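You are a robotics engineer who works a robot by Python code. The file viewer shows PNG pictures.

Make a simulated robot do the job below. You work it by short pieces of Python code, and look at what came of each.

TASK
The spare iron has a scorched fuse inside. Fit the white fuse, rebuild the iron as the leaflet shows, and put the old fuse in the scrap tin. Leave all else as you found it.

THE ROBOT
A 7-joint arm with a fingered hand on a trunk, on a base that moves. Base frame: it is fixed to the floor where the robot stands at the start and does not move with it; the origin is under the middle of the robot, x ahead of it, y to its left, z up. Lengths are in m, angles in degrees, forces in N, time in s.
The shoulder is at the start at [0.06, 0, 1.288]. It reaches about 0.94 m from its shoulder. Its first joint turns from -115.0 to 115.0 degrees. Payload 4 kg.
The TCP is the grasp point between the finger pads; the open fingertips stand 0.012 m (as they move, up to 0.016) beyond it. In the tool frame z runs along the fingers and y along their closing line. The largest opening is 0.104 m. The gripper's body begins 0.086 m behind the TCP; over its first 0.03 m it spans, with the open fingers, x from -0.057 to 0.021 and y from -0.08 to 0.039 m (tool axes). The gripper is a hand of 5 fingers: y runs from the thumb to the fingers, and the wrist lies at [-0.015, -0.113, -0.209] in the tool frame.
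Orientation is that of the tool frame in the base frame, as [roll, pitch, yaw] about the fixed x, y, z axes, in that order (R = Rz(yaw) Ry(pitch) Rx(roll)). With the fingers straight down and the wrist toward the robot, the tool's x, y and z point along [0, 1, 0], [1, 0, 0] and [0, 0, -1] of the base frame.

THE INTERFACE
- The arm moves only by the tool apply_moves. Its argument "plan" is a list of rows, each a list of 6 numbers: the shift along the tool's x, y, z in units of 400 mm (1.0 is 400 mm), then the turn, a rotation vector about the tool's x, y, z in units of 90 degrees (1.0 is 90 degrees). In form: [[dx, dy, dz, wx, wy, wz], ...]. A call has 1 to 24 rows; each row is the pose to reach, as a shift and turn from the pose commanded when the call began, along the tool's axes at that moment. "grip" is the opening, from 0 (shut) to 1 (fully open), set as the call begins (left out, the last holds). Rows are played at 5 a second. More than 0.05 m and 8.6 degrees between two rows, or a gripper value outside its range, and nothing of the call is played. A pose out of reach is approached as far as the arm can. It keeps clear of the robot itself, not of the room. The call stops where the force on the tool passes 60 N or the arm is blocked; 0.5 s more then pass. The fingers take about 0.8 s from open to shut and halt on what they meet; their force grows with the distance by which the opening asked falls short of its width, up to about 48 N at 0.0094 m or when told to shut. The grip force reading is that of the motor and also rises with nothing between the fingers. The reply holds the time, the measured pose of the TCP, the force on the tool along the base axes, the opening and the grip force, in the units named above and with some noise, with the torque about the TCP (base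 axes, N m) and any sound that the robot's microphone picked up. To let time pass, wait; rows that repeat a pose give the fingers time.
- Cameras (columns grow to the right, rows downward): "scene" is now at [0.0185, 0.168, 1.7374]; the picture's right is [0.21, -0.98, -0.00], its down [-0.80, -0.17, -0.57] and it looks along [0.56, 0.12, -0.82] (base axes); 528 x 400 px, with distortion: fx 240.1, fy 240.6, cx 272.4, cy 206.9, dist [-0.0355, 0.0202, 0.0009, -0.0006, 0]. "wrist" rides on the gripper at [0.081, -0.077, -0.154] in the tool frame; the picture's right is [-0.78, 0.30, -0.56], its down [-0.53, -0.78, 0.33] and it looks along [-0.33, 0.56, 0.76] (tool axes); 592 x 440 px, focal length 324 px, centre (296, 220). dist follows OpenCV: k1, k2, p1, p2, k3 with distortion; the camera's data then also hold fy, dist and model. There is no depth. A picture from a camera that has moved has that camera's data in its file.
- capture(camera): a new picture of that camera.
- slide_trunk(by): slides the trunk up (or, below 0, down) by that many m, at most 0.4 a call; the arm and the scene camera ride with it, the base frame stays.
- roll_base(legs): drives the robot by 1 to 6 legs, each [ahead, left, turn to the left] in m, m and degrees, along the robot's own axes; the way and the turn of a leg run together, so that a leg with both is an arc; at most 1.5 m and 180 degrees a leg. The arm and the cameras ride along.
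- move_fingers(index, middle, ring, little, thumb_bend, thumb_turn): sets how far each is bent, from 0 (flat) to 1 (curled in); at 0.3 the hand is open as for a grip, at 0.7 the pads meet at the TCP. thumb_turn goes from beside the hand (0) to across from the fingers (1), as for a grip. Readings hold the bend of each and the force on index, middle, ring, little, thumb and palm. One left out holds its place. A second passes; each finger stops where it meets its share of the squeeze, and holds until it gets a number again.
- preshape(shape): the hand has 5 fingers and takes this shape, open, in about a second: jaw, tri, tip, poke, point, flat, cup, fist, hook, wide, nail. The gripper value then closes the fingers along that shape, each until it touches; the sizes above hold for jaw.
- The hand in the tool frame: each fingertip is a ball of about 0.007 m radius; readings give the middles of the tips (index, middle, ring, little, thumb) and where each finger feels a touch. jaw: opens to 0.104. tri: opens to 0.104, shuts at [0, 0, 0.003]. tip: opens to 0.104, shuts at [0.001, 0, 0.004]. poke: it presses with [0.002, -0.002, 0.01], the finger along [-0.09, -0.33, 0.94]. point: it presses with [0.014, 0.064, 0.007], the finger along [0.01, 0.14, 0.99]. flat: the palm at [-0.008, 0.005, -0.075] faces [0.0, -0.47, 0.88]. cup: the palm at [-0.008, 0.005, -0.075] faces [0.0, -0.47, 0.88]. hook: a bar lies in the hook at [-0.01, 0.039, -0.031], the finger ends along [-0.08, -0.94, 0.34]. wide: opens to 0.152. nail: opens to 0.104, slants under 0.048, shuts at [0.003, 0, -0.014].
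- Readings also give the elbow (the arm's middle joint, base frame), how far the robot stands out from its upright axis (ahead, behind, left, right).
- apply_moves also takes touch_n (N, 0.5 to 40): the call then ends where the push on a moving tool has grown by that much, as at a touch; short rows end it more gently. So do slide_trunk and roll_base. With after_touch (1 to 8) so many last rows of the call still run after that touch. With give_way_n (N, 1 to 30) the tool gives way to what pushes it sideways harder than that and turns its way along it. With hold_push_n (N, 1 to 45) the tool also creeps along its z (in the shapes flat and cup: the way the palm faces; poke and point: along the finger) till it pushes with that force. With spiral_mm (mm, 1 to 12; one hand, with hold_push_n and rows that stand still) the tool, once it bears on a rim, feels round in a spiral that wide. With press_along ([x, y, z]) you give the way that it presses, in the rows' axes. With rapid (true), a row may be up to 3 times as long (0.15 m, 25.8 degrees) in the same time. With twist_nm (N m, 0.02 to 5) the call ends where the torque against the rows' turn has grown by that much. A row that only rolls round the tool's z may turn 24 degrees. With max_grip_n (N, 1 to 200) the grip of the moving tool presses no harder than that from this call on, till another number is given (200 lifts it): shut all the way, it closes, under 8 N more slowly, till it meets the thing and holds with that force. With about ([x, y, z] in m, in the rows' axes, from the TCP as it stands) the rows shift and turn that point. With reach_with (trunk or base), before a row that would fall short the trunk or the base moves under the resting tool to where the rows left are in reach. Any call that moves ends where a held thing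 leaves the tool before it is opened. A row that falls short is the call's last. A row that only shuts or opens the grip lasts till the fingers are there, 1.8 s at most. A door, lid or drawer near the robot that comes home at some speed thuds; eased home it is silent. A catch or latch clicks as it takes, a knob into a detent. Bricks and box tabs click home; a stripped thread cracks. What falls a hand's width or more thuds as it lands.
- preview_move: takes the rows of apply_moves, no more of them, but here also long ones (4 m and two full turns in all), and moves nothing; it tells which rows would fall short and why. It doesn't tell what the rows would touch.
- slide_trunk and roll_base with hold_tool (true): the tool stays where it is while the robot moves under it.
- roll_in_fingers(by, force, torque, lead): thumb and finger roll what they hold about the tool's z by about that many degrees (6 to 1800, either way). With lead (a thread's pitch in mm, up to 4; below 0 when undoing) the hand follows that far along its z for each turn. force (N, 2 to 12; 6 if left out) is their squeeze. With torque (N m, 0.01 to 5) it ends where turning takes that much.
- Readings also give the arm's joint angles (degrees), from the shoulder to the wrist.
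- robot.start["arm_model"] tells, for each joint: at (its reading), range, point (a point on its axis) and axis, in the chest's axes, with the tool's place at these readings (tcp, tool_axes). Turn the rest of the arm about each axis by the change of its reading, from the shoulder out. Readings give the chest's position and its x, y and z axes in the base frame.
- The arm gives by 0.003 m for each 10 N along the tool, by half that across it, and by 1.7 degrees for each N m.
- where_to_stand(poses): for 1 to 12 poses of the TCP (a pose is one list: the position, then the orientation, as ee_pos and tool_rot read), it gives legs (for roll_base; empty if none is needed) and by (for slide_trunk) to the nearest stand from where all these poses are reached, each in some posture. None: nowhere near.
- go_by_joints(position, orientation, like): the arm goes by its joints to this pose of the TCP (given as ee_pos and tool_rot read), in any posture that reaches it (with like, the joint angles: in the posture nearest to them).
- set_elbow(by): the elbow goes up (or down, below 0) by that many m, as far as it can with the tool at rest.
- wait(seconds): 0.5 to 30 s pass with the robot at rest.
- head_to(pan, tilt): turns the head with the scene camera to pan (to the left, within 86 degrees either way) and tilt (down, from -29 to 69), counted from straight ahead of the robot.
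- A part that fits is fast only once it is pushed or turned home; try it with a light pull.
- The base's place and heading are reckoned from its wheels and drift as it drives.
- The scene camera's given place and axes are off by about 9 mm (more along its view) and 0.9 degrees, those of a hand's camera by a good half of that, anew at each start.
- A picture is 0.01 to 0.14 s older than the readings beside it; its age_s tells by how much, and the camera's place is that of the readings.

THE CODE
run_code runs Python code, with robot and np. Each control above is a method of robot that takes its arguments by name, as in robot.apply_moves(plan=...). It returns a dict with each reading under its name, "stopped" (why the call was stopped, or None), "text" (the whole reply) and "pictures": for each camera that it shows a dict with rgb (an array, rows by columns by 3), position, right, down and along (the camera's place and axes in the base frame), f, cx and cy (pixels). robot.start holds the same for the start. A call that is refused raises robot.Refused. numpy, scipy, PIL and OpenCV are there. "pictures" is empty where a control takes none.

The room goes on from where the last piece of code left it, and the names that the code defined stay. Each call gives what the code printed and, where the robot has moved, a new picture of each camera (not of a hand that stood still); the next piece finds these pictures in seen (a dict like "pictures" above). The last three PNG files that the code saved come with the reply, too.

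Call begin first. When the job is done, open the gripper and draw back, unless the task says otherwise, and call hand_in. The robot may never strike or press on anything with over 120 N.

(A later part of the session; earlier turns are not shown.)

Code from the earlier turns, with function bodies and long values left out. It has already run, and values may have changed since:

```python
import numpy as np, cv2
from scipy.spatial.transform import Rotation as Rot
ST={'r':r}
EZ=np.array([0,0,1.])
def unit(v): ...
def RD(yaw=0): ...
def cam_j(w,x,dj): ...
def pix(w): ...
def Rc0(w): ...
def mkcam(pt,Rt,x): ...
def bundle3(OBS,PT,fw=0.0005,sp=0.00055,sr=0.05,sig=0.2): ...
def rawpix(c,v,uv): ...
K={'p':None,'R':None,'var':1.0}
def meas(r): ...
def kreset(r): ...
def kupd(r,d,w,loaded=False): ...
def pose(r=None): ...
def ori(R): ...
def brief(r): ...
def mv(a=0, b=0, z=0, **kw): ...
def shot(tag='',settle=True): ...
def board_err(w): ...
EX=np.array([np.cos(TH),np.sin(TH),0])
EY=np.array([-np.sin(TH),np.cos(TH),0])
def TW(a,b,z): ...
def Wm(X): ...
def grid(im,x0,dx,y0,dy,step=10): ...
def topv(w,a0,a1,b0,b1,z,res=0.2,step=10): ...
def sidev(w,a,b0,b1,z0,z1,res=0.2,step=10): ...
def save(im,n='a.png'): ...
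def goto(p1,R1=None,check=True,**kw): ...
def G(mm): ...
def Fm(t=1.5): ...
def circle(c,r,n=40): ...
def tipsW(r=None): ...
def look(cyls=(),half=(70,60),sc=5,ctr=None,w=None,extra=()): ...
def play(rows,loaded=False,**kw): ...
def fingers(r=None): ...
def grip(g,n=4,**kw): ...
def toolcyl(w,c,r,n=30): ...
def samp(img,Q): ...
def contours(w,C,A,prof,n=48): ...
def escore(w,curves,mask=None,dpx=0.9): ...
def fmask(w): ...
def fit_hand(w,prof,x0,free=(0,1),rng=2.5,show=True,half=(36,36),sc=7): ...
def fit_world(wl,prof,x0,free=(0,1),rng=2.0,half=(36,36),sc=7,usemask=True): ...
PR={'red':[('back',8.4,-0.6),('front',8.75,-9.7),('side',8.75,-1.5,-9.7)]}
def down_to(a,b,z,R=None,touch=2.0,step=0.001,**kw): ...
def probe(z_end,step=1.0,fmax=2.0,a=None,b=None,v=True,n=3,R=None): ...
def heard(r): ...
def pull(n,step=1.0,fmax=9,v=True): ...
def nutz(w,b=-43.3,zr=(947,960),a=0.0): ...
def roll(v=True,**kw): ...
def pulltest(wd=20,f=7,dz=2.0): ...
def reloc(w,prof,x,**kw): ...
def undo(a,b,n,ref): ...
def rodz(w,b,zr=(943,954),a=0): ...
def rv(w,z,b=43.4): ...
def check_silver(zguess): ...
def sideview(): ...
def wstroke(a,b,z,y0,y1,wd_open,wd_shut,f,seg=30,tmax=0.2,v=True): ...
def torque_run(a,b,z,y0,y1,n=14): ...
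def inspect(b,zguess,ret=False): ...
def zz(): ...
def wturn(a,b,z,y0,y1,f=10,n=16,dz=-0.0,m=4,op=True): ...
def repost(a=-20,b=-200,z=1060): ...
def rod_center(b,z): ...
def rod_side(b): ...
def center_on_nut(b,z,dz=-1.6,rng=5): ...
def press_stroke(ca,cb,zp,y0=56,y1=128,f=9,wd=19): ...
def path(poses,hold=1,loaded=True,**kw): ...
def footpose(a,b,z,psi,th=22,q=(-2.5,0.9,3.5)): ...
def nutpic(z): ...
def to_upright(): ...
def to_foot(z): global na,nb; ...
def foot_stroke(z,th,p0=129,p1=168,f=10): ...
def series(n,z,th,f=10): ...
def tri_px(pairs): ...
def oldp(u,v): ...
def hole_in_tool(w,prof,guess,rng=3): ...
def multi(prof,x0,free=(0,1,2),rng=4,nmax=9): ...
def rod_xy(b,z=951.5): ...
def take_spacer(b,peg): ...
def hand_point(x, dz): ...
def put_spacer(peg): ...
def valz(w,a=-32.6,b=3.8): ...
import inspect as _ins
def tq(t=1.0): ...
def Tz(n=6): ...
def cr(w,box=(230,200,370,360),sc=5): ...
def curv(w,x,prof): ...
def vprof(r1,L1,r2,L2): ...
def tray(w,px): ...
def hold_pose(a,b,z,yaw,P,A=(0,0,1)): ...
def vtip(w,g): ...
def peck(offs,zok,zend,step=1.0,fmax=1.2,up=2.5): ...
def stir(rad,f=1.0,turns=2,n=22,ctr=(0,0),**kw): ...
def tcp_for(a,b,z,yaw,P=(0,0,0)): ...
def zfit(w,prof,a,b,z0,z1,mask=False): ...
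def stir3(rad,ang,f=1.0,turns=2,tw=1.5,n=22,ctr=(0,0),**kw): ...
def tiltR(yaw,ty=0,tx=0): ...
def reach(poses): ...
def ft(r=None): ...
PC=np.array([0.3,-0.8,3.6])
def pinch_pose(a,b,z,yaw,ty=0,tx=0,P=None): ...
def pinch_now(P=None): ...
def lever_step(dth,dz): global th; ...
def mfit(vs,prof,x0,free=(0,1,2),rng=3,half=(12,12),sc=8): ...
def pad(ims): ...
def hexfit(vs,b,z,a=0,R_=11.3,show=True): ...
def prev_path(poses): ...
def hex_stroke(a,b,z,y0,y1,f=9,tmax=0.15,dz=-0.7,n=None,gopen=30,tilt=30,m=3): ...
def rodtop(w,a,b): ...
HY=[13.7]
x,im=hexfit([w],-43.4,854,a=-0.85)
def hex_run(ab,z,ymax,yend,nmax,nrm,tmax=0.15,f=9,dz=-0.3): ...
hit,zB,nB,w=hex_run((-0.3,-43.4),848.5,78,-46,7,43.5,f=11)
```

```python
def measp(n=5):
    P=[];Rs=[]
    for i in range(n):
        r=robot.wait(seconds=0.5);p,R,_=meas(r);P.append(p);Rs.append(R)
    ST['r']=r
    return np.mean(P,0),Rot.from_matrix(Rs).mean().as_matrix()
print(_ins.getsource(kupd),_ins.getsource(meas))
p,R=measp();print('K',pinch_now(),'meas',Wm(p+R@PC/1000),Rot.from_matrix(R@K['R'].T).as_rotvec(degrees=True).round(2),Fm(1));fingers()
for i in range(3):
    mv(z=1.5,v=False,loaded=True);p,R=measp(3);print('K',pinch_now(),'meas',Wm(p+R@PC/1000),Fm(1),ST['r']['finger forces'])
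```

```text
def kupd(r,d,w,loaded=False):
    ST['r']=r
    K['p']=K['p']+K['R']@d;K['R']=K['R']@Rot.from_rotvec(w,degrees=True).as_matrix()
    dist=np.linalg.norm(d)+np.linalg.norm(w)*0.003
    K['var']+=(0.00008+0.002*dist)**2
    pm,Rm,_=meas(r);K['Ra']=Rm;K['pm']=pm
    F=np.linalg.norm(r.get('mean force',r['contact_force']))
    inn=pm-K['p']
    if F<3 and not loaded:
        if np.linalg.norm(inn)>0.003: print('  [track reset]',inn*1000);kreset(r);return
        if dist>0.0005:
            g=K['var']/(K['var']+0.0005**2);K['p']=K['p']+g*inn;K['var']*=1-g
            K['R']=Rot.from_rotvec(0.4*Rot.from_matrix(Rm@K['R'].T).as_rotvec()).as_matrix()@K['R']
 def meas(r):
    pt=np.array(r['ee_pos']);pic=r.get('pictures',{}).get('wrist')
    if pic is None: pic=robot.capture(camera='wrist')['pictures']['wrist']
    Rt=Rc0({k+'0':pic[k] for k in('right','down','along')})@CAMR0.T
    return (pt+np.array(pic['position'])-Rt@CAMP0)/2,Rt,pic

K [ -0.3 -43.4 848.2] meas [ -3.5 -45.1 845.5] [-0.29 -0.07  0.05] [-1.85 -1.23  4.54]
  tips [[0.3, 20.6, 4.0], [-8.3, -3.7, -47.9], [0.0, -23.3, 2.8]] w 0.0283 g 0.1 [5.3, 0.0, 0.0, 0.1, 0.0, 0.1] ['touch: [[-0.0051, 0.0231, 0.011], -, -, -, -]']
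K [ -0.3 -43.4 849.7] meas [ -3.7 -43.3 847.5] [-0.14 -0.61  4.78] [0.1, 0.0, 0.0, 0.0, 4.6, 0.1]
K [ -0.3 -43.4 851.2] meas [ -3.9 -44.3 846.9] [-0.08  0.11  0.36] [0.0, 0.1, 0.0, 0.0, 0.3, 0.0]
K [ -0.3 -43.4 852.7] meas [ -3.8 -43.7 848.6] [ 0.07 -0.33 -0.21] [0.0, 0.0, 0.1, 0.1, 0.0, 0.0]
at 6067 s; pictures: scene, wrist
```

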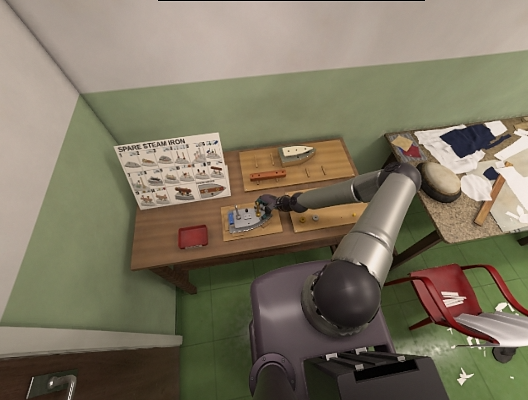

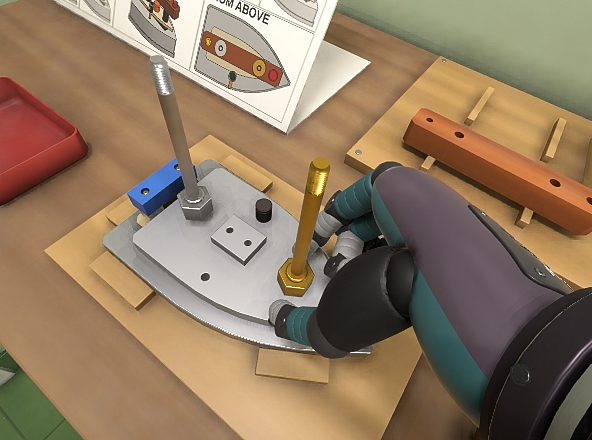

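```python
def sync(n=6):
    p,R=measp(n);d=(p-K['p'])*1000;K['p'],K['R'],K['var']=p,R,0.0003**2;K['Ra']=R;K['pm']=p
    return np.array([d@EX,d@EY,d[2]]).round(1)
print(sync())
goto(*pinch_pose(-0.5,-43.4,852,HY[0],30),v=False)
goto(*pinch_pose(-0.5,-43.4,975,HY[0],30),v=False,step=0.008)
def survey(poses=(((0,-90,985),0),((75,20,985),0),((-10,0,985),45),((-10,-60,985),-50))):
    out=[]
    for p,yw in poses:
        goto(TW(*p),RD(yw),v=False);sync(3);out.append(shot())
    return out
goto(TW(0,-70,995),RD(0),v=False)
IV=survey()
def posts(IV,show=True):
    xs,im1=hexfit(IV,43.4,852.5,a=-0.5);xb,im2=hexfit([IV[0],IV[2],IV[3]],-43.4,851,a=-0.5);print('hexS',xs,'hexB',xb)
    for nm,prof,x0 in (('valve hole',[('full',2.7,0)],(-33.5,3,835.5)),('boss h1',[('full',2.5,0)],(-1.2,11,842.7)),('boss h2',[('full',2.5,0)],(-1.2,-5,842.7)),
                   ('fuse',[('full',5.7,0),('side',6.2,-1,-14),('front',6.2,-15)],(25.7,3,852)),('rodS',PR['rod'],(0,43.4,950)),('rodB',PR['rod'],(0,-43.4,949))):
        y,im=mfit(IV,prof,x0);print(nm,y,end='; ')
    save(pad([im1,im2]),'a.png');return xs,xb
xs,xb=posts(IV)
```

```text
[-3.5 -0.3 -4.2]
  [track reset] [-1.5218 -3.4856 -1.908 ]
hexS [ -0.27  42.8  852.38  34.36  11.08] hexB [  0.19 -43.22 850.49  28.98  11.5 ]
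valve hole [-33.16   3.93 835.85]; boss h1 [ -0.24  12.03 843.51]; boss h2 [  0.    -4.04 843.49]; fuse [ 26.84   4.93 853.76]; rodS [ -0.41  43.91 951.61]; rodB [  0.18 -43.   947.97];
at 6095 s; pictures: scene, wrist, a.png
```

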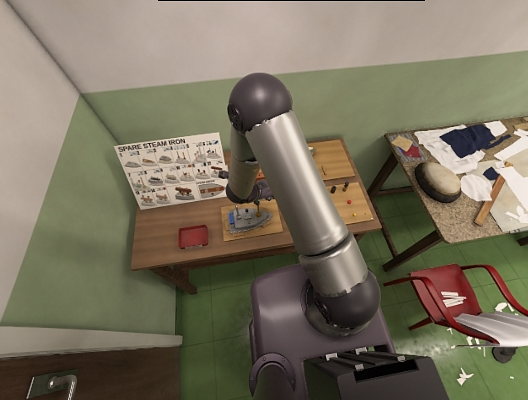

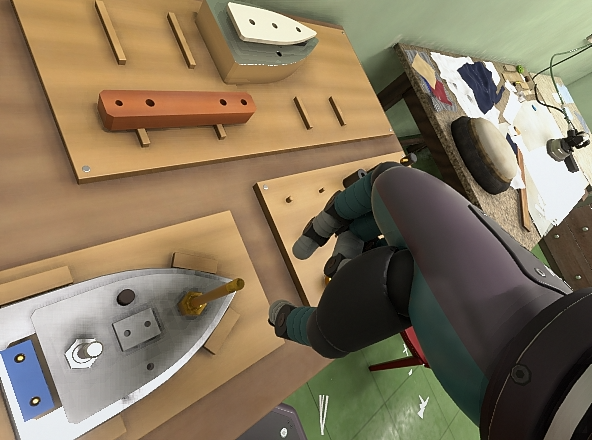

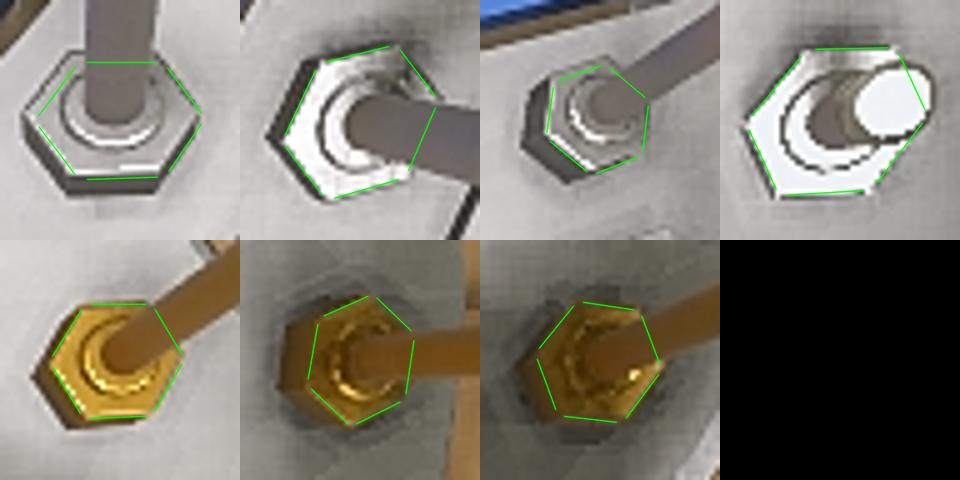

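```python
def hex_stroke(a,b,z,y0,y1,f=9,tmax=0.15,dz=-0.3,n=None,gopen=30,tilt=30,m=3,dstep=7.5):
    grip(G(gopen),n=3)
    k=max(1,int(np.ceil(abs(y0-HY[0])/8)))
    r=path([pinch_pose(a,b,z+0.8,y,tilt) for y in np.linspace(HY[0],y0,k+1)[1:]],hold=2,loaded=True);HY[0]=y0
    ds=sync(5);goto(*pinch_pose(a,b,z,y0,tilt),v=False,loaded=True);Fo=Fm(0.6)
    if np.linalg.norm(Fo)>1.5: print('  contact while open',Fo)
    grip(G(8),n=7,max_grip_n=f);F0=Fm(0.6);wd=ST['r']['grip_width']
    n=n or int(np.ceil(abs(y1-y0)/dstep));T=[];Fs=[];hit=False
    for k,yw in enumerate(np.linspace(y0,y1,n+1)[1:]):
        r=goto(*pinch_pose(a,b,z+dz*min(1,(k+1)/2),yw,tilt),v=False,astep=8.2,check=False,hold=0,loaded=True);HY[0]=yw
        arm=K['R']@PC/1000;Ff=np.array(r['contact_force'])
        T.append(r['wrist_torque'][2]-np.cross(arm,Ff)[2]);Fs.append([Ff@EX,Ff@EY,Ff[2]])
        if heard(r): print('  ',yw,heard(r))
        if len(T)>=2 and abs(np.sum(T[-m:]))/m>tmax: hit=True;break
        if np.linalg.norm(Ff)>9: print('  big force',Ff);hit=True;break
    T=np.array(T);Tend=(Tz(3)[2],ST['r']['grip_width']) if hit else None
    print('  sync',ds,'yaw %d>%d w %.1f F0'%(y0,HY[0],wd*1000),F0,'Tz',np.array([T[i:i+3].mean() for i in range(0,len(T),3)]).round(3),'F',np.mean(Fs,0).round(1),'end',Tend)
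    grip(G(gopen),n=4)
    return hit,T
def hex_run(ab,z,ymax,yend,nmax,nrm,tmax=0.15,f=9,dz=-0.3,ztop=852,**kw):
    ab=np.array(ab,float)
    for i in range(nmax):
        y0=ymax-((ymax-nrm)%60)
        hit,T=hex_stroke(ab[0],ab[1],z,y0,yend,f=f,tmax=tmax,dz=dz,**kw)
        sync(3);w=shot();x,im=hexfit([w],ab[1],ztop,a=ab[0]);nrm=x[3]
        print('    hex',x,'rod',rodtop(w,ab[0],ab[1]))
        if hit: break
    return hit,z,nrm,w
goto(TW(0,-60,1000),RD(0),v=False)
goto(*pinch_pose(0.1,-43.2,975,29,30),v=False);HY[0]=29;sync()
goto(*pinch_pose(0.1,-43.2,856,29,30),step=0.005,touch_n=3,check=False,v=False);print(sync())
hit,zB,nB,w=hex_run((0.1,-43.2),848.6,78,-46,4,29,f=12,dstep=5)
save(cr(w,(230,170,370,340),4),'a.png')
```

```text
[-0.1  0.7  0.1]
  sync [-0.  -0.7  0. ] yaw 29>-46 w 18.0 F0 [-2.39 -0.9   0.1 ] Tz [0.031 0.024 0.017 0.027 0.021] F [-1.8  0.2  1. ] end None
    hex [  0.25 -43.05 852.15  17.85  11.43] rod [948.25  -0.    -0.  ]
  sync [0.9 0.  0.4] yaw 77>-46 w 15.6 F0 [-0.29 -1.47  0.09] Tz [0.015 0.006 0.014 0.031 0.019 0.025 0.005 0.035 0.027] F [-0.2  2.2  1.6] end None
    hex [  0.23 -43.16 852.09  17.08  11.44] rod [948.25   0.32   0.39]
  sync [-0.4  0.4 -1. ] yaw 77>-46 w 16.1 F0 [-0.41 -2.64  0.13] Tz [ 0.019  0.029  0.017 -0.009  0.026 -0.002  0.016  0.035  0.029] F [-0.3 -1.5  0.8] end None
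    hex [  0.16 -43.66 852.84  20.15  11.36] rod [948.75  -0.    -0.  ]
  sync [-0.1  1.2 -1.3] yaw 20>-46 w 15.7 F0 [ 1.17  0.59 -0.02] Tz [0.032 0.077 0.097 0.102 0.131] F [ 1.4  1.7 -0. ] end None
    hex [ -0.29 -42.7  851.87  28.65  11.4 ] rod [947.25   0.32   0.39]
at 6227 s; pictures: scene, wrist, a.png
```

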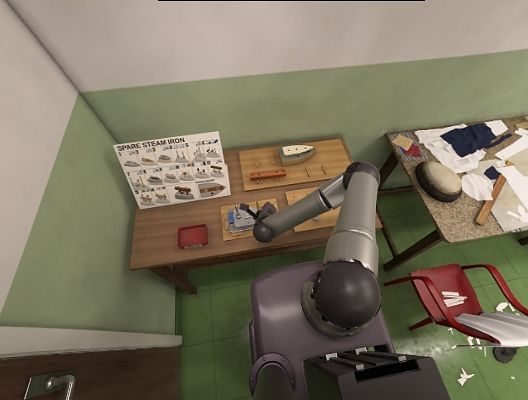

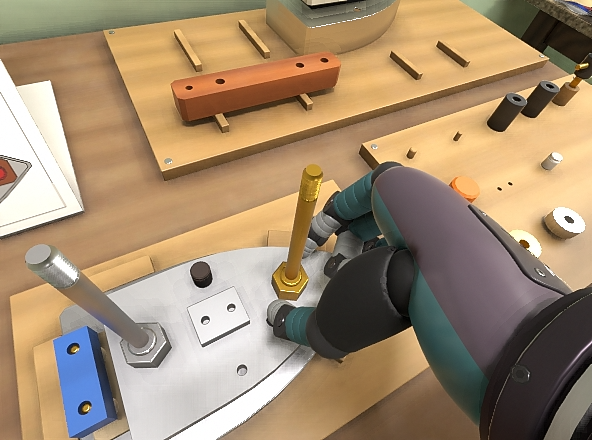

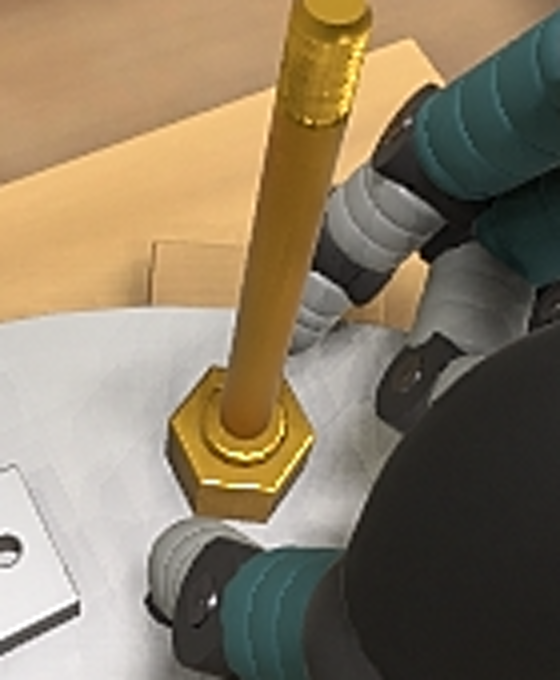

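```python
hit,T=hex_stroke(0,-43.0,848.6,28.7,-15,f=13,tmax=0.16,dstep=3,m=4);print(T.round(2))
sync(3);w=shot();x,im=hexfit([w],-43.1,852,a=0);print(x,rodtop(w,0,-43.1))
goto(*pinch_pose(0,-43.1,980,HY[0],30),v=False,step=0.008)
goto(TW(-20,0,1010),RD(-20),v=False)
for ys in ((-85,-115,-145),(-85,-115,-145,-160),(-85,-115,-145,-175)):
    ps=[pinch_pose(-0.3,43.6,990,-60,30),pinch_pose(-0.3,43.6,990,-115,30),pinch_pose(-0.3,43.6,850,-115,30)]+[pinch_pose(-0.3,43.6,849,y,30) for y in ys]
    print(prev_path(ps))
print(ST['r']['joint angles'],ST['r']['elbow'],ST['r']['chest position'],ST['r']['robot x, y, heading'])
```

```text
sync [ 0.8  0.2 -1.9] yaw 28>0 w 16.2 F0 [ 0.7  -0.07  0.06] Tz [0.029 0.127 0.167 0.164] F [-0.1 -0.4  0.6] end (np.float64(0.187), 0.0154)
[-0.02  0.05  0.06  0.11  0.15  0.13  0.16  0.15  0.19  0.16]
[ -1.24 -42.81 851.9   17.76  11.47] [947.    -0.05   0.5 ]
every row is in reach
every row is in reach
every row is in reach
[-14.0, 51.0, 20.5, 116.0, 69.2, -42.8, -32.5] [0.5331, 0.2094, 1.5447] [0.2058, 0.2315, 1.3244] [0.199, 0.2288, -14.9]
at 6256 s; pictures: scene, wrist
```

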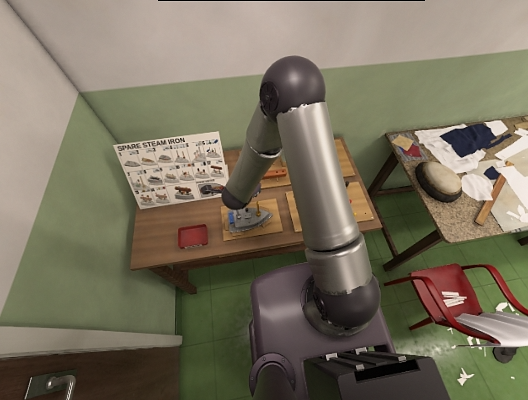

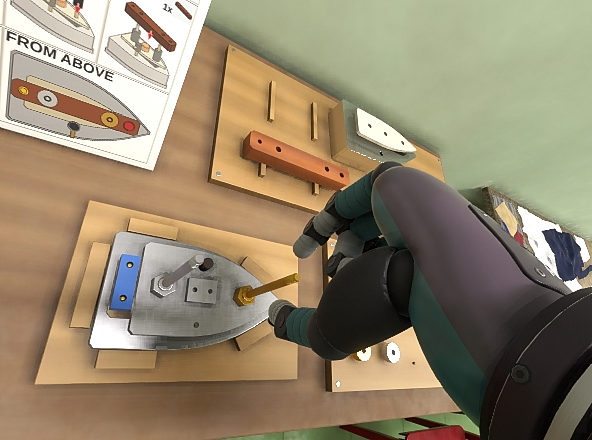

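```python
IV=survey((((0,-90,985),0),((-10,-60,985),-50),((-10,40,985),-60)))
xs,im1=hexfit(IV,43.4,854,a=-0.5);print(xs,mfit(IV,PR['rod'],(0,43.4,951))[0],mfit(IV,[('full',6.5,0)],(0,43.4,855))[0]);save(im1,'b.png')
SA,SB=xs[0],xs[1]
goto(*pinch_pose(SA,SB,985,-60,30),v=False)
goto(*pinch_pose(SA,SB,985,-145,30),v=False);print(sync())
r=goto(*pinch_pose(SA,SB,860,-145,30),step=0.005,touch_n=3,check=False);print(sync())
w=shot();x,im=hexfit([w],SB,855,a=SA);print(x)
for y in (-175,-115,-145):
    r=goto(*pinch_pose(SA,SB,860,y,30),astep=3,touch_n=3,check=False);print(r['elbow'])
HY[0]=-145
```

```text
[ -0.79  43.05 853.51  33.98  11.49] [ -0.68  43.11 950.49] [  0.07  42.83 853.98]
[-0.2 -0.3  0.3]
stop None | cmd [ -2.7  44.4 862.8] meas [ -2.8  44.8 862.6] [-144.71   16.76  -23.32] | F [ 0.1 -0.1 -0.3] T [-0.04, 0.01, 0.01] | w 0.0333 g 0.0 [0.0, 0.0, 0.0, 0.1, 0.0, 0.0] 
[ 0.1  0.4 -0.2]
[ -0.29  42.51 855.38  31.71  10.99]
stop None | cmd [ -1.7  45.1 862.8] meas [ -1.6  45.2 862.6] [-175.26    2.03  -28.6 ] | F [-0.1 -0.   0.2] T [0.01, 0.03, -0.01] | w 0.0333 g 0.0 [0.0, 0.0, 0.0, 0.0, 0.1, 0.0] 
[0.5852, 0.2911, 1.2138]
stop None | cmd [ -3.1  43.1 863.4] meas [ -3.1  43.1 863.8] [-115.29   25.83  -12.36] | F [-0.4  0.3 -0.4] T [0.0, -0.02, -0.01] | w 0.0333 g 0.0 [0.1, 0.1, 0.0, 0.0, 0.1, 0.0] 
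[0.5997, 0.3165, 1.3328]
stop None | cmd [ -2.3  44.3 862.7] meas [ -1.9  44.4 862.4] [-145.     16.12  -23.43] | F [0.  0.2 0.2] T [0.02, 0.0, 0.0] | w 0.0333 g 0.0 [0.1, 0.1, 0.0, 0.0, 0.0, 0.0] 
[0.597, 0.2984, 1.2797]
at 6296 s; pictures: scene, wrist, b.png
```

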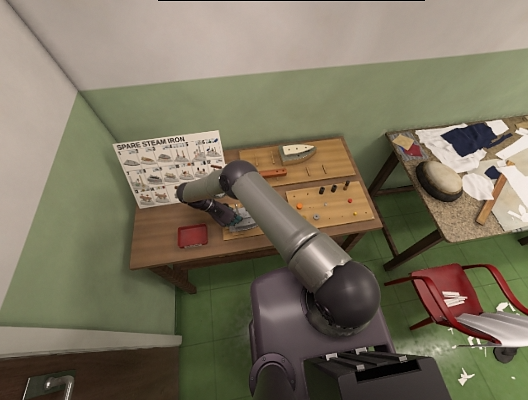

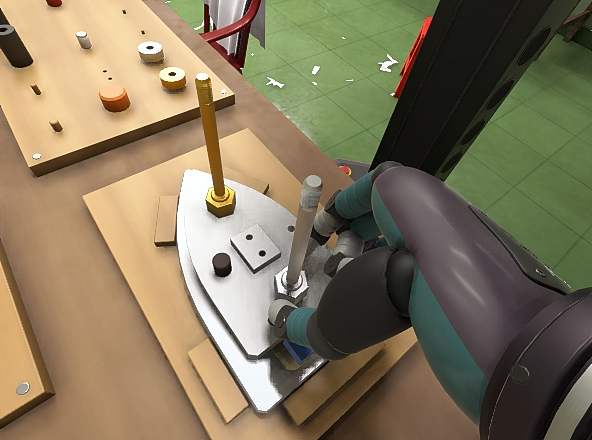

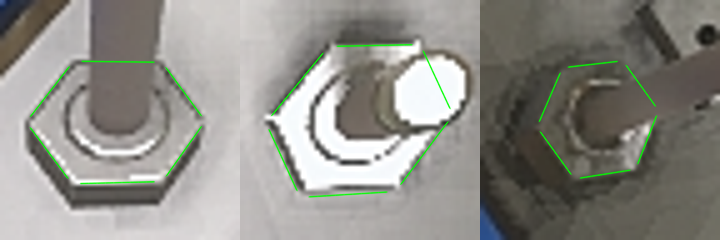

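```python
goto(*pinch_pose(-0.5,42.9,851.5,-145,30),step=0.003,touch_n=3,check=False,v=False)
nS=33;zS=851.3
for i in range(12):
    hit,_,nS,w=hex_run((-0.5,42.9),zS,-104,-176,1,nS,f=10,ztop=zS+4,gopen=27,dz=-0.6 if i<6 else -0.3)
    zS=max(848.8,zS-0.15)
    if hit: break
save(cr(w,(230,150,370,340),4),'a.png')
```

```text
grip stop: stopped in row 3: the held thing left the tool; the commanded pose is now the measured one
  sync [ 0.4 -0.2  1. ] yaw -147>-176 w 15.7 F0 [1.67 1.03 0.18] Tz [0.019 0.028] F [2.2 0.1 1.8] end None
    hex [  0.27  42.36 855.89   5.94  10.87] rod [952.75   0.09  -0.49]
  contact while open [-0.91 -4.95  8.23]
  sync [-0.9 -2.   1.1] yaw -114>-176 w 13.6 F0 [ 0.14 -2.79  0.4 ] Tz [0.02 0.02 0.03] F [-0.6 -3.2  1.2] end None
    hex [ -0.25  42.32 855.68   5.19  10.89] rod [952.75   0.11  -0.49]
  contact while open [-0.81 -6.26  7.46]
  sync [-0.9 -2.2  1.4] yaw -114>-176 w 12.1 F0 [-0.25 -3.41  1.82] Tz [0.012 0.028 0.007] F [-0.9 -3.6  3.8] end None
    hex [  0.61  42.58 855.45   5.89  10.82] rod [951.25   0.19  -0.98]
  contact while open [ 0.13 -1.56  2.66]
  sync [ 0.3 -0.5  0.7] yaw -114>-176 w 13.2 F0 [ 0.04 -1.67 -0.2 ] Tz [ 0.016 -0.002  0.01 ] F [-1.8 -1.2  0.2] end None
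    hex [  0.07  42.8  854.63   5.06  10.91] rod [951.5    0.1   -0.49]
  contact while open [-0.5  -4.69  5.92]
  sync [-1.4 -0.9  1.2] yaw -114>-176 w 21.1 F0 [0.38 1.43 0.79] Tz [ 0.014  0.026 -0.001] F [1.6 1.2 1.4] end None
    hex [  1.23  43.08 854.98   8.84  10.78] rod [949.75   0.1   -0.49]
  contact while open [-2.41 -6.64  7.93]
  sync [-0.5 -1.9  2. ] yaw -111>-176 w 15.6 F0 [ 0.48 -2.62  1.53] Tz [ 0.009 -0.004  0.007] F [-0.5 -3.7  1.9] end None
    hex [  0.22  42.66 854.66   7.83  10.87] rod [951.     0.12  -0.49]
  contact while open [-0.4  -1.11  2.37]
stop None | cmd [ -1.4  44.9 853.1] meas [ -0.7  46.2 852. ] [-170.74    4.51  -28.38] | F [-0.5 -1.7  1.5] T [-0.02, 0.01, 0.05] | w 0.0171 g 7.5 [6.2, 0.0, 0.1, 0.1, 5.2, 0.0] ['touch: [[0.0001, 0.0107, 0.0042], -, -, -, [0.002, -0.0097, 0.0031]]', "out of reach, approached as far as the arm can: row 1 (row 1: the arm would meet the robot's body; short by 0.001 m and 5.0 degrees)"]
Traceback (most recent call last):
  File "code178", line 10, in hex_stroke
    r=goto(*pinch_pose(a,b,z+dz*min(1,(k+1)/2),yw,tilt),v=False,astep=8.2,check=False,hold=0,loaded=True);HY[0]=yw
  File "code28", line 8, in goto
    return _goto(p1,R1,**kw)
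  File "code23", line 59, in goto
    r=play(rows,loaded,**kw)
  File "code30", line 6, in play
    brief(r);raise RuntimeError('out of reach')
             ^^^^^^^^^^^^^^^^^^^^^^^^^^^^^^^^^^
RuntimeError: out of reach
at 6437 s; pictures: scene, wrist
```

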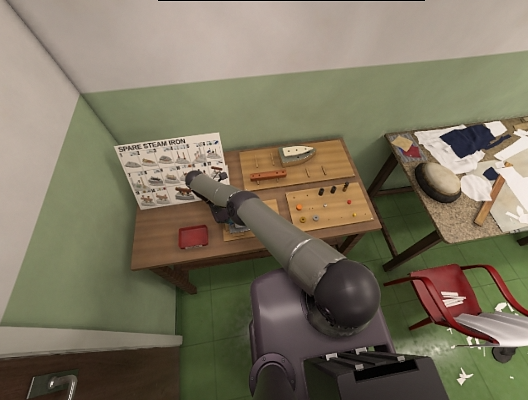

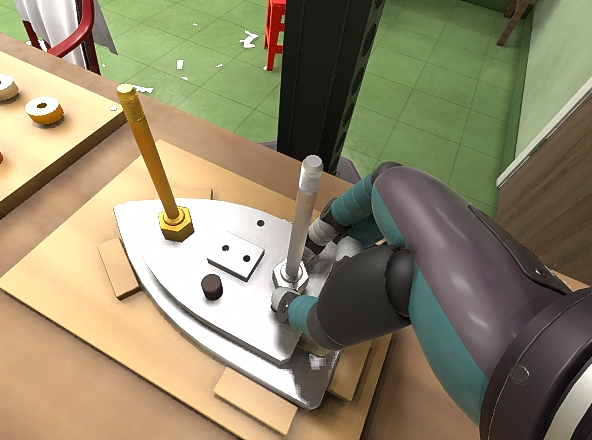

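```python
sync(4);HY[0]=-170.7
grip(G(27),n=5)
goto(*pinch_pose(-0.5,42.9,870,-165,30),v=False,step=0.005,check=False);HY[0]=-165
goto(*pinch_pose(-0.5,42.9,870,-110,30),v=False,check=False);HY[0]=-110
r=robot.set_elbow(by=0.2);kreset(r);print(r['elbow'],r['joint angles'])
r=goto(*pinch_pose(-0.5,42.9,870,-47,30),astep=3,touch_n=3,check=False);HY[0]=-47;print(r['elbow'],sync())
w=shot();x,im=hexfit([w],42.9,854,a=-0.5);print(x,rodtop(w,-0.5,42.9))
save(cr(w,(150,200,380,440),4),'a.png')
```

```text
[0.5833, 0.3589, 1.3603] [-39.1, 86.2, 8.6, 68.3, 125.4, -66.5, 22.5]
stop None | cmd [ -0.8  40.3 872.8] meas [ -0.4  40.  872.8] [-46.73  21.21  19.45] | F [ 0.  -0.1  0.2] T [0.01, -0.03, -0.03] | w 0.0299 g 0.1 [0.0, 0.1, 0.0, 0.1, 0.0, 0.1] 
[0.5473, 0.4148, 1.3882] [ 0.1 -0.2  0.1]
[ -0.12  43.75 853.76  40.88  11.13] [950.25   0.64   0.76]
at 6457 s; pictures: scene, wrist, a.png
```

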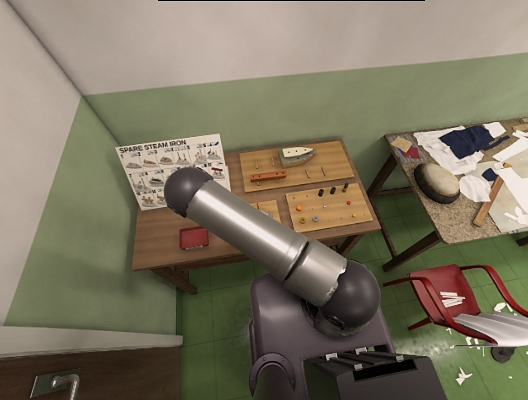

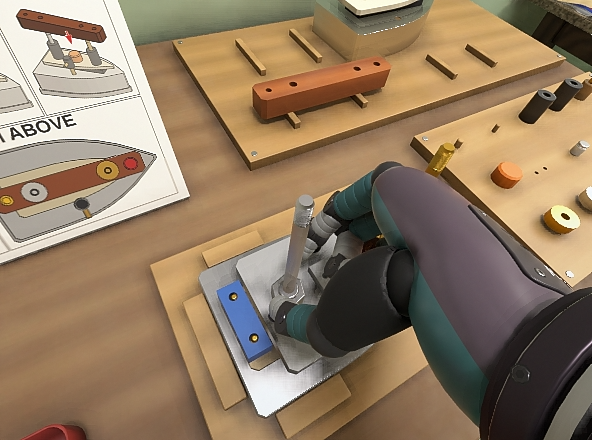

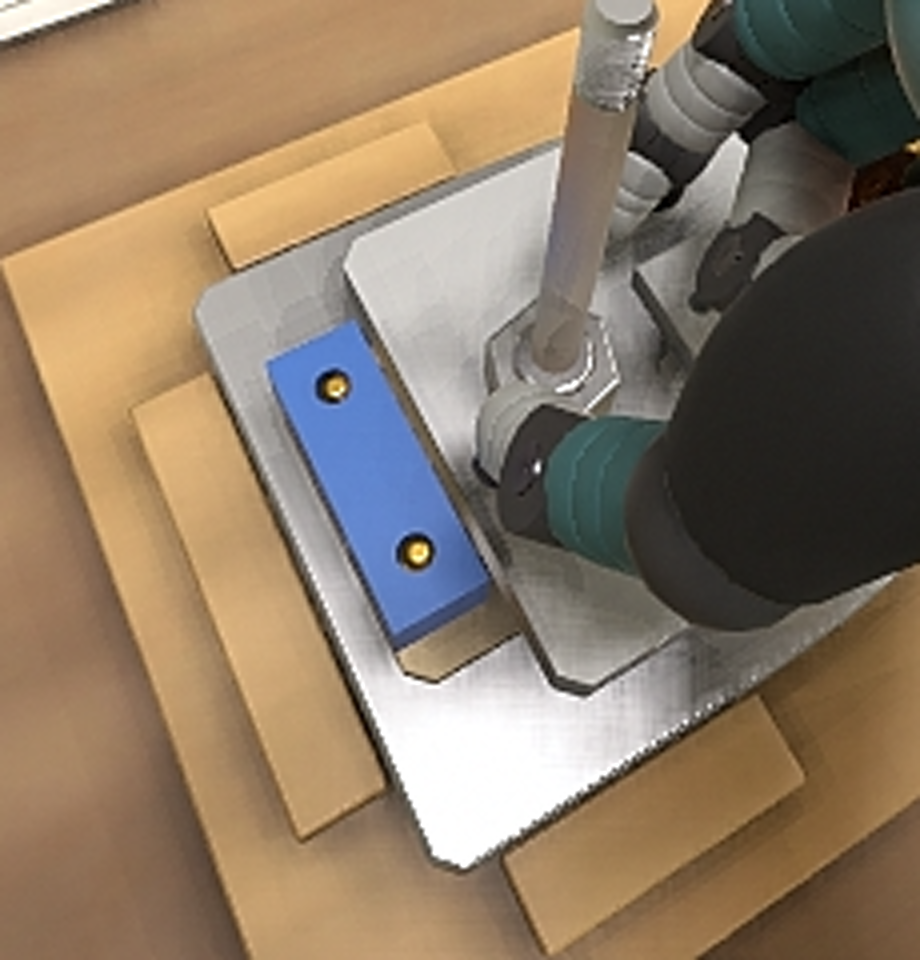

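```python
def hex_stroke2(a,b,z,y0,y1,f=10,tmax=0.15,dz=-0.3,gopen=27,m=3,dstep=7.5,up=16):
    grip(G(gopen),n=3)
    if pinch_now()[2]<z+up-2: goto(*pinch_pose(a,b,z+up,HY[0],30),v=False,step=0.006,loaded=True,check=False)
    k=max(1,int(np.ceil(abs(y0-HY[0])/8)))
    path([pinch_pose(a,b,z+up,y,30) for y in np.linspace(HY[0],y0,k+1)[1:]],hold=2,loaded=True);HY[0]=y0
    ds=sync(5);goto(*pinch_pose(a,b,z,y0,30),v=False,loaded=True,step=0.004,check=False);Fo=Fm(0.6)
    if np.linalg.norm(Fo)>1.5: print('  contact while open',Fo)
    if np.linalg.norm(Fo)>4: mv(z=up,v=False);raise RuntimeError('contact')
    grip(G(8),n=7,max_grip_n=f);F0=Fm(0.6);wd=ST['r']['grip_width']
    n=int(np.ceil(abs(y1-y0)/dstep));T=[];Fs=[];hit=False
    for k,yw in enumerate(np.linspace(y0,y1,n+1)[1:]):
        try: r=goto(*pinch_pose(a,b,z+dz*min(1,(k+1)/2),yw,30),v=False,astep=8.2,check=False,hold=0,loaded=True)
        except RuntimeError as e:
            print('  ',e);sync(3);break
        HY[0]=yw;arm=K['R']@PC/1000;Ff=np.array(r['contact_force'])
        T.append(r['wrist_torque'][2]-np.cross(arm,Ff)[2]);Fs.append([Ff@EX,Ff@EY,Ff[2]])
        if heard(r): print('  ',yw,heard(r))
        if len(T)>=2 and abs(np.sum(T[-m:]))/m>tmax: hit=True;break
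        if np.linalg.norm(Ff)>8: print('  big force',Ff);hit=True;break
    T=np.array(T);Tend=(Tz(3)[2],ST['r']['grip_width']) if hit else None
    print('  sync',ds,'yaw %d>%d w %.1f F0'%(y0,HY[0],wd*1000),F0,'Tz',np.array([T[i:i+3].mean() for i in range(0,len(T),3)]).round(3),'F',np.mean(Fs,0).round(1),'end',Tend,'elbow z',ST['r']['elbow'][2])
    grip(G(23 if -128<HY[0]<-52 else gopen),n=4)
    goto(*pinch_pose(a,b,z+up,HY[0],30),v=False,step=0.006,loaded=True,check=False)
    return hit,T
def silver_run(nmax,nrm,z,ab,**kw):
    for i in range(nmax):
        y0=-47;D=(nrm+47)%60+60;D=D+60 if D<68 else D
        y1=float(np.clip(y0-D-2,-168,-132))
        hit,T=hex_stroke2(ab[0],ab[1],z,y0,y1,**kw)
        k=max(1,int(np.ceil(abs(-47-HY[0])/8)))
        path([pinch_pose(ab[0],ab[1],z+16,y,30) for y in np.linspace(HY[0],-47,k+1)[1:]],hold=2,loaded=True);HY[0]=-47
        sync(3);w=shot();x,im=hexfit([w],ab[1],z+3.3,a=ab[0]);nrm=x[3]
        print('    hex',x,'rod',rodtop(w,ab[0],ab[1]))
        z=max(848.9,z-0.4)
        if hit: break
    return hit,z,nrm,w
hit,zS,nS,w=silver_run(4,40.9,850.2,(-0.3,43.3))
save(cr(w,(150,200,380,440),4),'a.png')
```

```text
sync [-0.8  0.6 -0. ] yaw -47>-136 w 14.4 F0 [-0.92  1.18  0.39] Tz [0.028 0.026 0.039 0.028] F [-1.3  1.7  2. ] end None elbow z 1.2932
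    hex [ -0.19  43.44 853.34  46.6   11.7 ] rod [950.     0.33   0.37]
   -105.83076923076922 ['heard: snap']
  sync [0.4 0.5 0.3] yaw -47>-142 w 16.2 F0 [-0.65 -0.75 -0.12] Tz [-0.036  0.022  0.088  0.028  0.017] F [0.  0.7 1.3] end None elbow z 1.2811
    hex [  0.32  43.57 852.09  36.43  11.73] rod [949.75   0.33   0.38]
   -96.83416666666668 ['heard: pop']
  sync [-0.3  0.  -0.5] yaw -47>-132 w 18.5 F0 [-0.43  0.29  0.03] Tz [0.019 0.037 0.027 0.013] F [-0.3 -0.   0.8] end None elbow z 1.3044
    hex [  1.12  44.69 848.25  30.07  11.6 ] rod [948.25   1.     1.12]
  sync [ 0.3 -0.1 -0.2] yaw -47>-132 w 14.0 F0 [-0.69  2.48 -0.14] Tz [0.016 0.009 0.04  0.022] F [-0.1  1.9  0. ] end None elbow z 1.3059
    hex [  0.07  43.31 851.46  49.59  11.65] rod [948.75   0.33   0.38]
at 6559 s; pictures: scene, wrist, a.png
```

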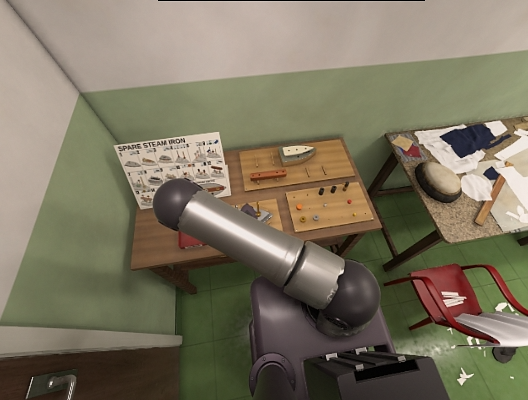

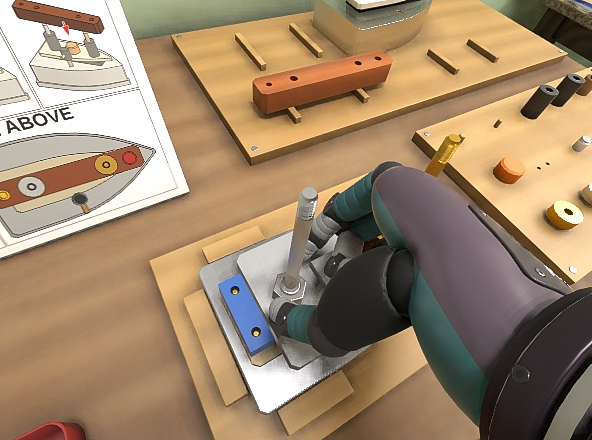

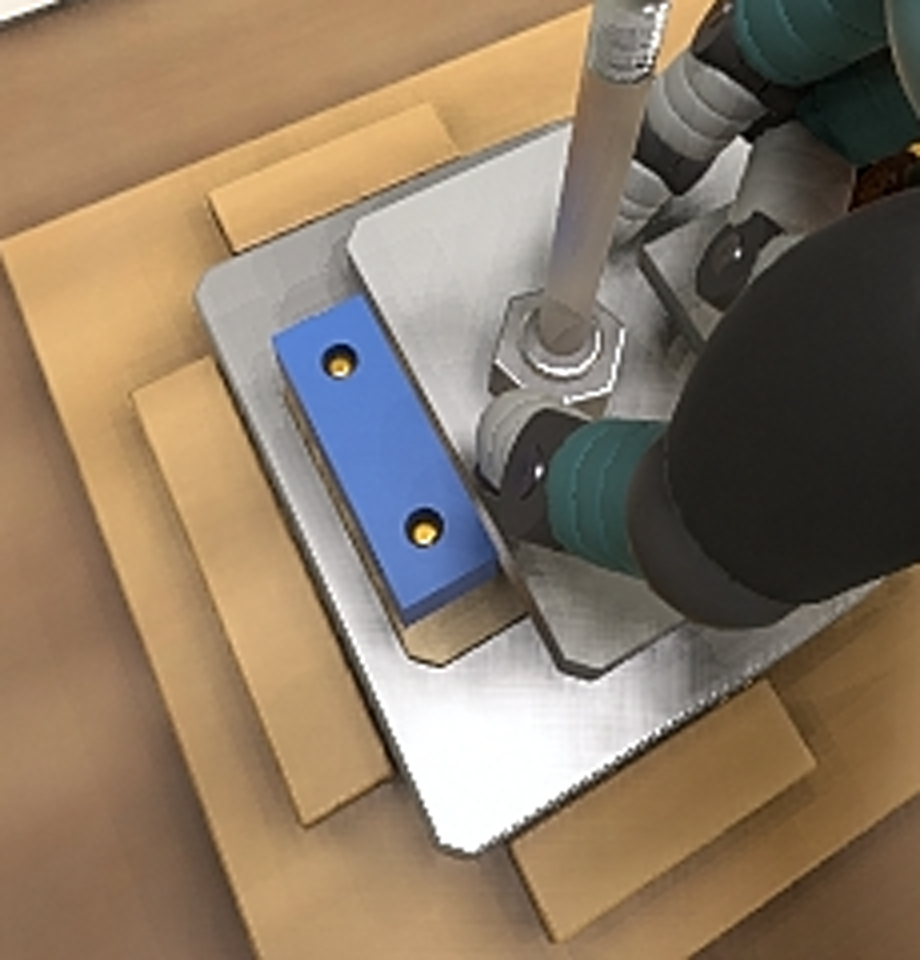

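```python
def short_run(nmax,z,ab,**kw):
    for i in range(nmax):
        hit,T=hex_stroke2(ab[0],ab[1],z,-130,-166,gopen=26,up=6,**kw)
        if hit: break
    return hit
k=10
path([pinch_pose(-0.1,43.3,865,y,30) for y in np.linspace(HY[0],-130,12)[1:]],hold=2,loaded=True);HY[0]=-130
hit=short_run(14,849.0,(-0.1,43.2),f=12,dstep=4.5,tmax=0.155,m=4)
sync(3);w=shot();x,im=hexfit([w],43.2,852,a=-0.1);print(x,rodtop(w,-0.1,43.2))
save(cr(w,(150,150,380,440),3),'a.png')
```

```text
contact while open [ 0.38 -1.05  1.42]
  sync [-0.7 -0.5 -0.6] yaw -130>-166 w 13.4 F0 [0.6  1.24 0.01] Tz [0.037 0.02  0.019] F [-0.4  0.6 -0.2] end None elbow z 1.2211
  contact while open [ 0.16 -0.62  1.42]
  sync [ 0.3 -0.2  0.3] yaw -130>-166 w 16.2 F0 [-0.27 -0.02 -0.01] Tz [0.014 0.001 0.025] F [-0.7 -0.6  0.2] end None elbow z 1.2204
  sync [0.8 0.8 0. ] yaw -130>-166 w 16.6 F0 [ 0.12 -1.3   0.62] Tz [0.02  0.021 0.006] F [-1.   0.8  0.4] end None elbow z 1.2176
  sync [1.5 0.4 0.3] yaw -130>-166 w 18.3 F0 [0.68 0.39 0.22] Tz [0.017 0.014 0.002] F [0.6 1.3 0.2] end None elbow z 1.228
  contact while open [ 0.09 -0.98  1.16]
  sync [ 0.1 -0.5 -0.2] yaw -130>-166 w 15.3 F0 [1.54 2.17 0.05] Tz [ 0.018  0.04  -0.003] F [1.2 1.6 0.1] end None elbow z 1.226
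  contact while open [ 0.13 -1.43  2.1 ]
  sync [-1.4 -0.9  1.5] yaw -130>-166 w 16.0 F0 [-1.27 -1.25 -0.06] Tz [ 0.031  0.013 -0.023] F [-1.7 -2.   0.2] end None elbow z 1.2138
  sync [ 0.7  0.8 -1.1] yaw -130>-166 w 16.8 F0 [0.4  1.05 0.18] Tz [0.031 0.005 0.017] F [-0.4  0.   0.2] end None elbow z 1.2187
  contact while open [ 0.68 -1.57  0.82]
  sync [ 0.7 -0.4  0.2] yaw -130>-166 w 15.0 F0 [-0.61 -0.21 -0.03] Tz [ 0.007 -0.003  0.009] F [-0.4 -1.   0.2] end None elbow z 1.2121
  contact while open [-0.12 -1.01  1.25]
  sync [0.5 0.3 0.1] yaw -130>-166 w 17.5 F0 [ 0.47 -0.47  0.09] Tz [0.015 0.009 0.018] F [-0.7  0.6  0.3] end None elbow z 1.2204
  sync [ 0.8  0.4 -0.7] yaw -130>-166 w 16.2 F0 [ 1.38  0.35 -0.39] Tz [0.006 0.    0.024] F [0.9 1.  0.1] end None elbow z 1.2244
  sync [ 0.1 -0.3 -0.5] yaw -130>-166 w 17.9 F0 [ 1.44  0.33 -0.06] Tz [-0.017 -0.014  0.045] F [0.  0.4 0.4] end None elbow z 1.2218
  contact while open [-0.01 -0.65  1.76]
  sync [ 0.2 -0.7  1. ] yaw -130>-166 w 17.3 F0 [ 0.67  1.11 -0.05] Tz [0.017 0.013 0.023] F [-0.  -0.2  0.1] end None elbow z 1.219
  sync [ 0.4  0.8 -0.1] yaw -130>-166 w 16.0 F0 [0.7  1.53 0.17] Tz [0.014 0.013 0.022] F [-0.1  0.5 -0.1] end None elbow z 1.2149
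  sync [ 0.7 -1.3 -0.3] yaw -130>-166 w 17.1 F0 [-0.14 -1.72 -0.05] Tz [-0.004  0.017  0.048] F [-1.1 -0.9  0. ] end None elbow z 1.2165
[  0.64  43.01 851.87  29.1   10.85] [947.5    0.18  -0.47]
at 6816 s; pictures: scene, wrist, a.png
```

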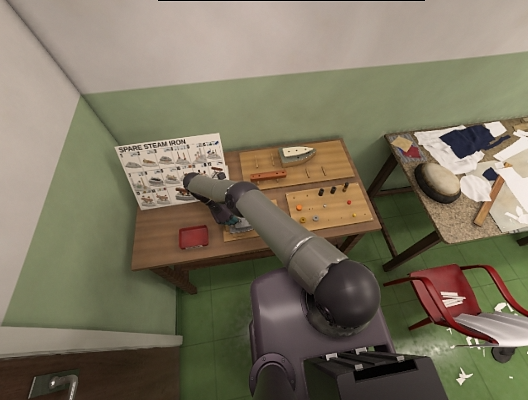

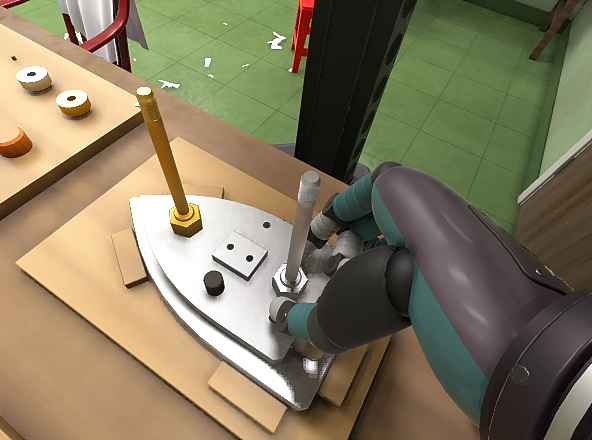

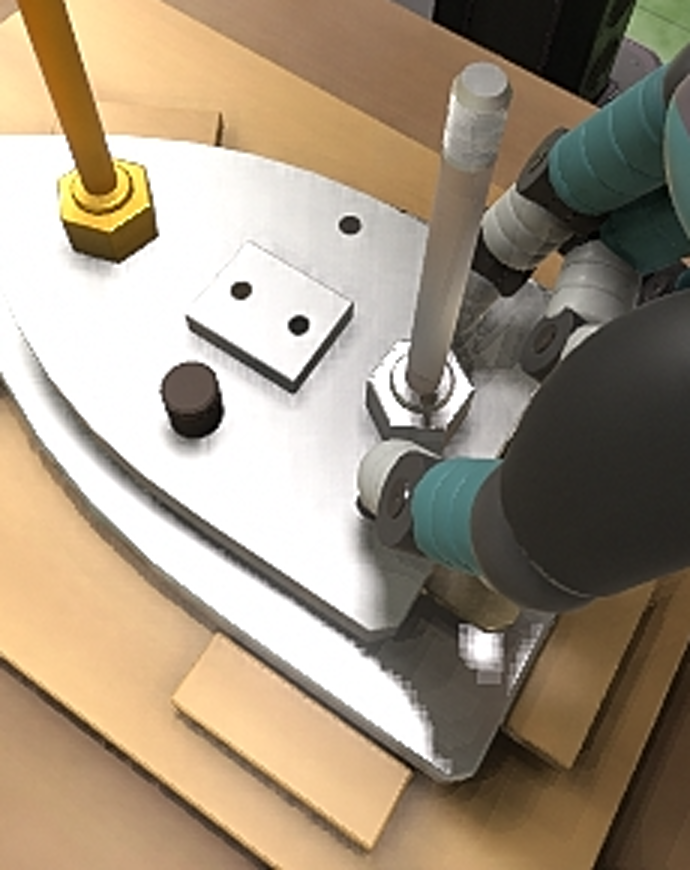

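```python
hit=short_run(10,849.0,(-0.1,43.1),f=13,dstep=4,tmax=0.155,m=4)
sync(3);w=shot();x,im=hexfit([w],43.2,852,a=-0.1);print(hit,x,rodtop(w,-0.1,43.2))
```

```text
contact while open [ 0.18 -1.83  0.84]
  sync [-1.5 -1.2  0.9] yaw -130>-166 w 16.5 F0 [ 0.6   0.11 -0.15] Tz [0.009 0.009 0.007] F [-0.9  0.7  0.1] end None elbow z 1.2207
  contact while open [-0.21 -1.28  1.2 ]
  sync [ 0.9 -1.2 -0.3] yaw -130>-166 w 17.5 F0 [-0.17 -0.65  0.2 ] Tz [0.012 0.032 0.022] F [-0.7 -0.6 -0. ] end None elbow z 1.2147
  contact while open [-0.19 -0.62  1.44]
  sync [-1.3  0.2  0.2] yaw -130>-166 w 15.4 F0 [1.04 0.91 0.04] Tz [-0.016  0.023  0.014] F [0.8 1.2 0.3] end None elbow z 1.2155
  sync [ 0.1 -0.  -0.1] yaw -130>-166 w 17.4 F0 [0.23 0.86 0.15] Tz [0.011 0.026 0.006] F [-0.5  0.7  0.1] end None elbow z 1.2096
  contact while open [ 0.47 -1.38  1.18]
  sync [ 0.5 -1.1 -0.1] yaw -130>-166 w 14.8 F0 [ 2.01  0.14 -0.32] Tz [0.037 0.009 0.028] F [1.5 0.8 0.1] end None elbow z 1.2156
  contact while open [ 0.4  -1.28  0.96]
  sync [-1.6  0.1  0.2] yaw -130>-166 w 16.0 F0 [-1.7  -1.18  0.08] Tz [0.009 0.018 0.021] F [-2.4  0.3  0.2] end None elbow z 1.2159
  sync [-0.3 -0.5 -0.4] yaw -130>-166 w 15.1 F0 [-0.72  0.7  -0.15] Tz [0.031 0.034 0.014] F [-0.6 -1.4  0.2] end None elbow z 1.2131
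  sync [ 0.5 -0.9  0. ] yaw -130>-166 w 17.0 F0 [-0.33 -0.02 -0.01] Tz [0.021 0.029 0.022] F [-0.8  0.6 -0.1] end None elbow z 1.2139
  contact while open [ 0.1  -2.49  2.57]
  sync [ 0.3 -0.5  0.8] yaw -130>-166 w 19.0 F0 [-0.29 -0.96  0.1 ] Tz [-0.003  0.005  0.016] F [0.2 0.3 0.3] end None elbow z 1.2183
  contact while open [ 0.35 -1.16  2.02]
  sync [-0.9 -0.8  0.1] yaw -130>-166 w 17.6 F0 [ 0.41  0.63 -0.15] Tz [0.008 0.023 0.034] F [ 1.  -0.   0.2] end None elbow z 1.2106
False [  0.59  42.89 852.89  31.21  10.73] [947.75   0.17  -0.47]
at 7012 s; pictures: scene, wrist
```

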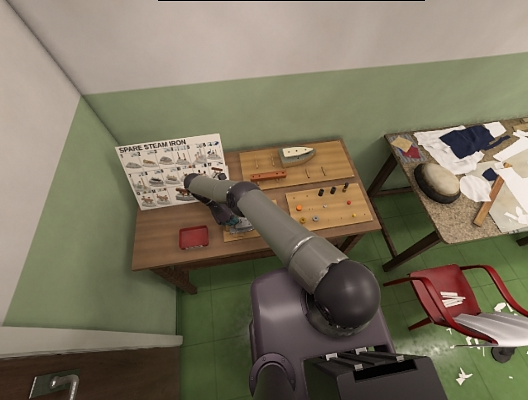

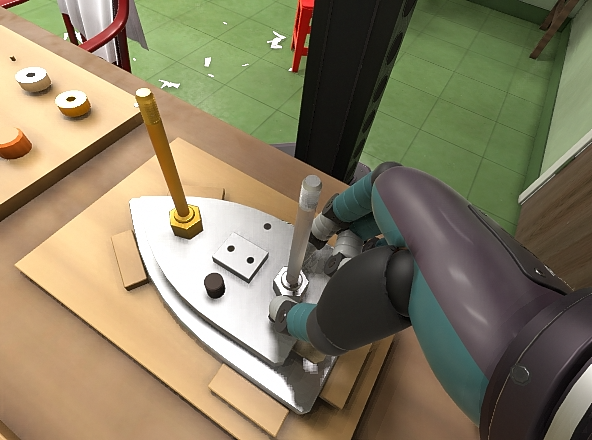

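```python
goto(*pinch_pose(-0.1,43.1,865,HY[0],30),v=False,step=0.006,check=False)
for i in range(6):
    hit,T=hex_stroke2(-0.1,42.9,849.2,-45,-166,f=12,dstep=6,tmax=0.155,m=4,gopen=26)
    k=max(1,int(np.ceil(abs(-45-HY[0])/8)))
    path([pinch_pose(-0.1,43.1,865,y,30) for y in np.linspace(HY[0],-45,k+1)[1:]],hold=2,loaded=True);HY[0]=-45
    sync(3);w=shot();x,im=hexfit([w],43.2,851.5,a=0);print('    hex',x,'rod',rodtop(w,0,43.2))
    if hit or np.max(np.convolve(T,np.ones(4)/4,'valid'))>0.08: break
save(cr(w,(150,200,380,440),4),'a.png')
```

```text
sync [ 0.7  1.2 -0.2] yaw -45>-125 w 16.9 F0 [-1.81  0.8  -0.1 ] Tz [0.042 0.031 0.064 0.132 0.174] F [0.  1.2 0.8] end (np.float64(0.173), 0.0159) elbow z 1.3068
    hex [  0.29  43.43 850.57  45.14  11.51] rod [946.     0.92   1.19]
at 7046 s; pictures: scene, wrist, a.png
```

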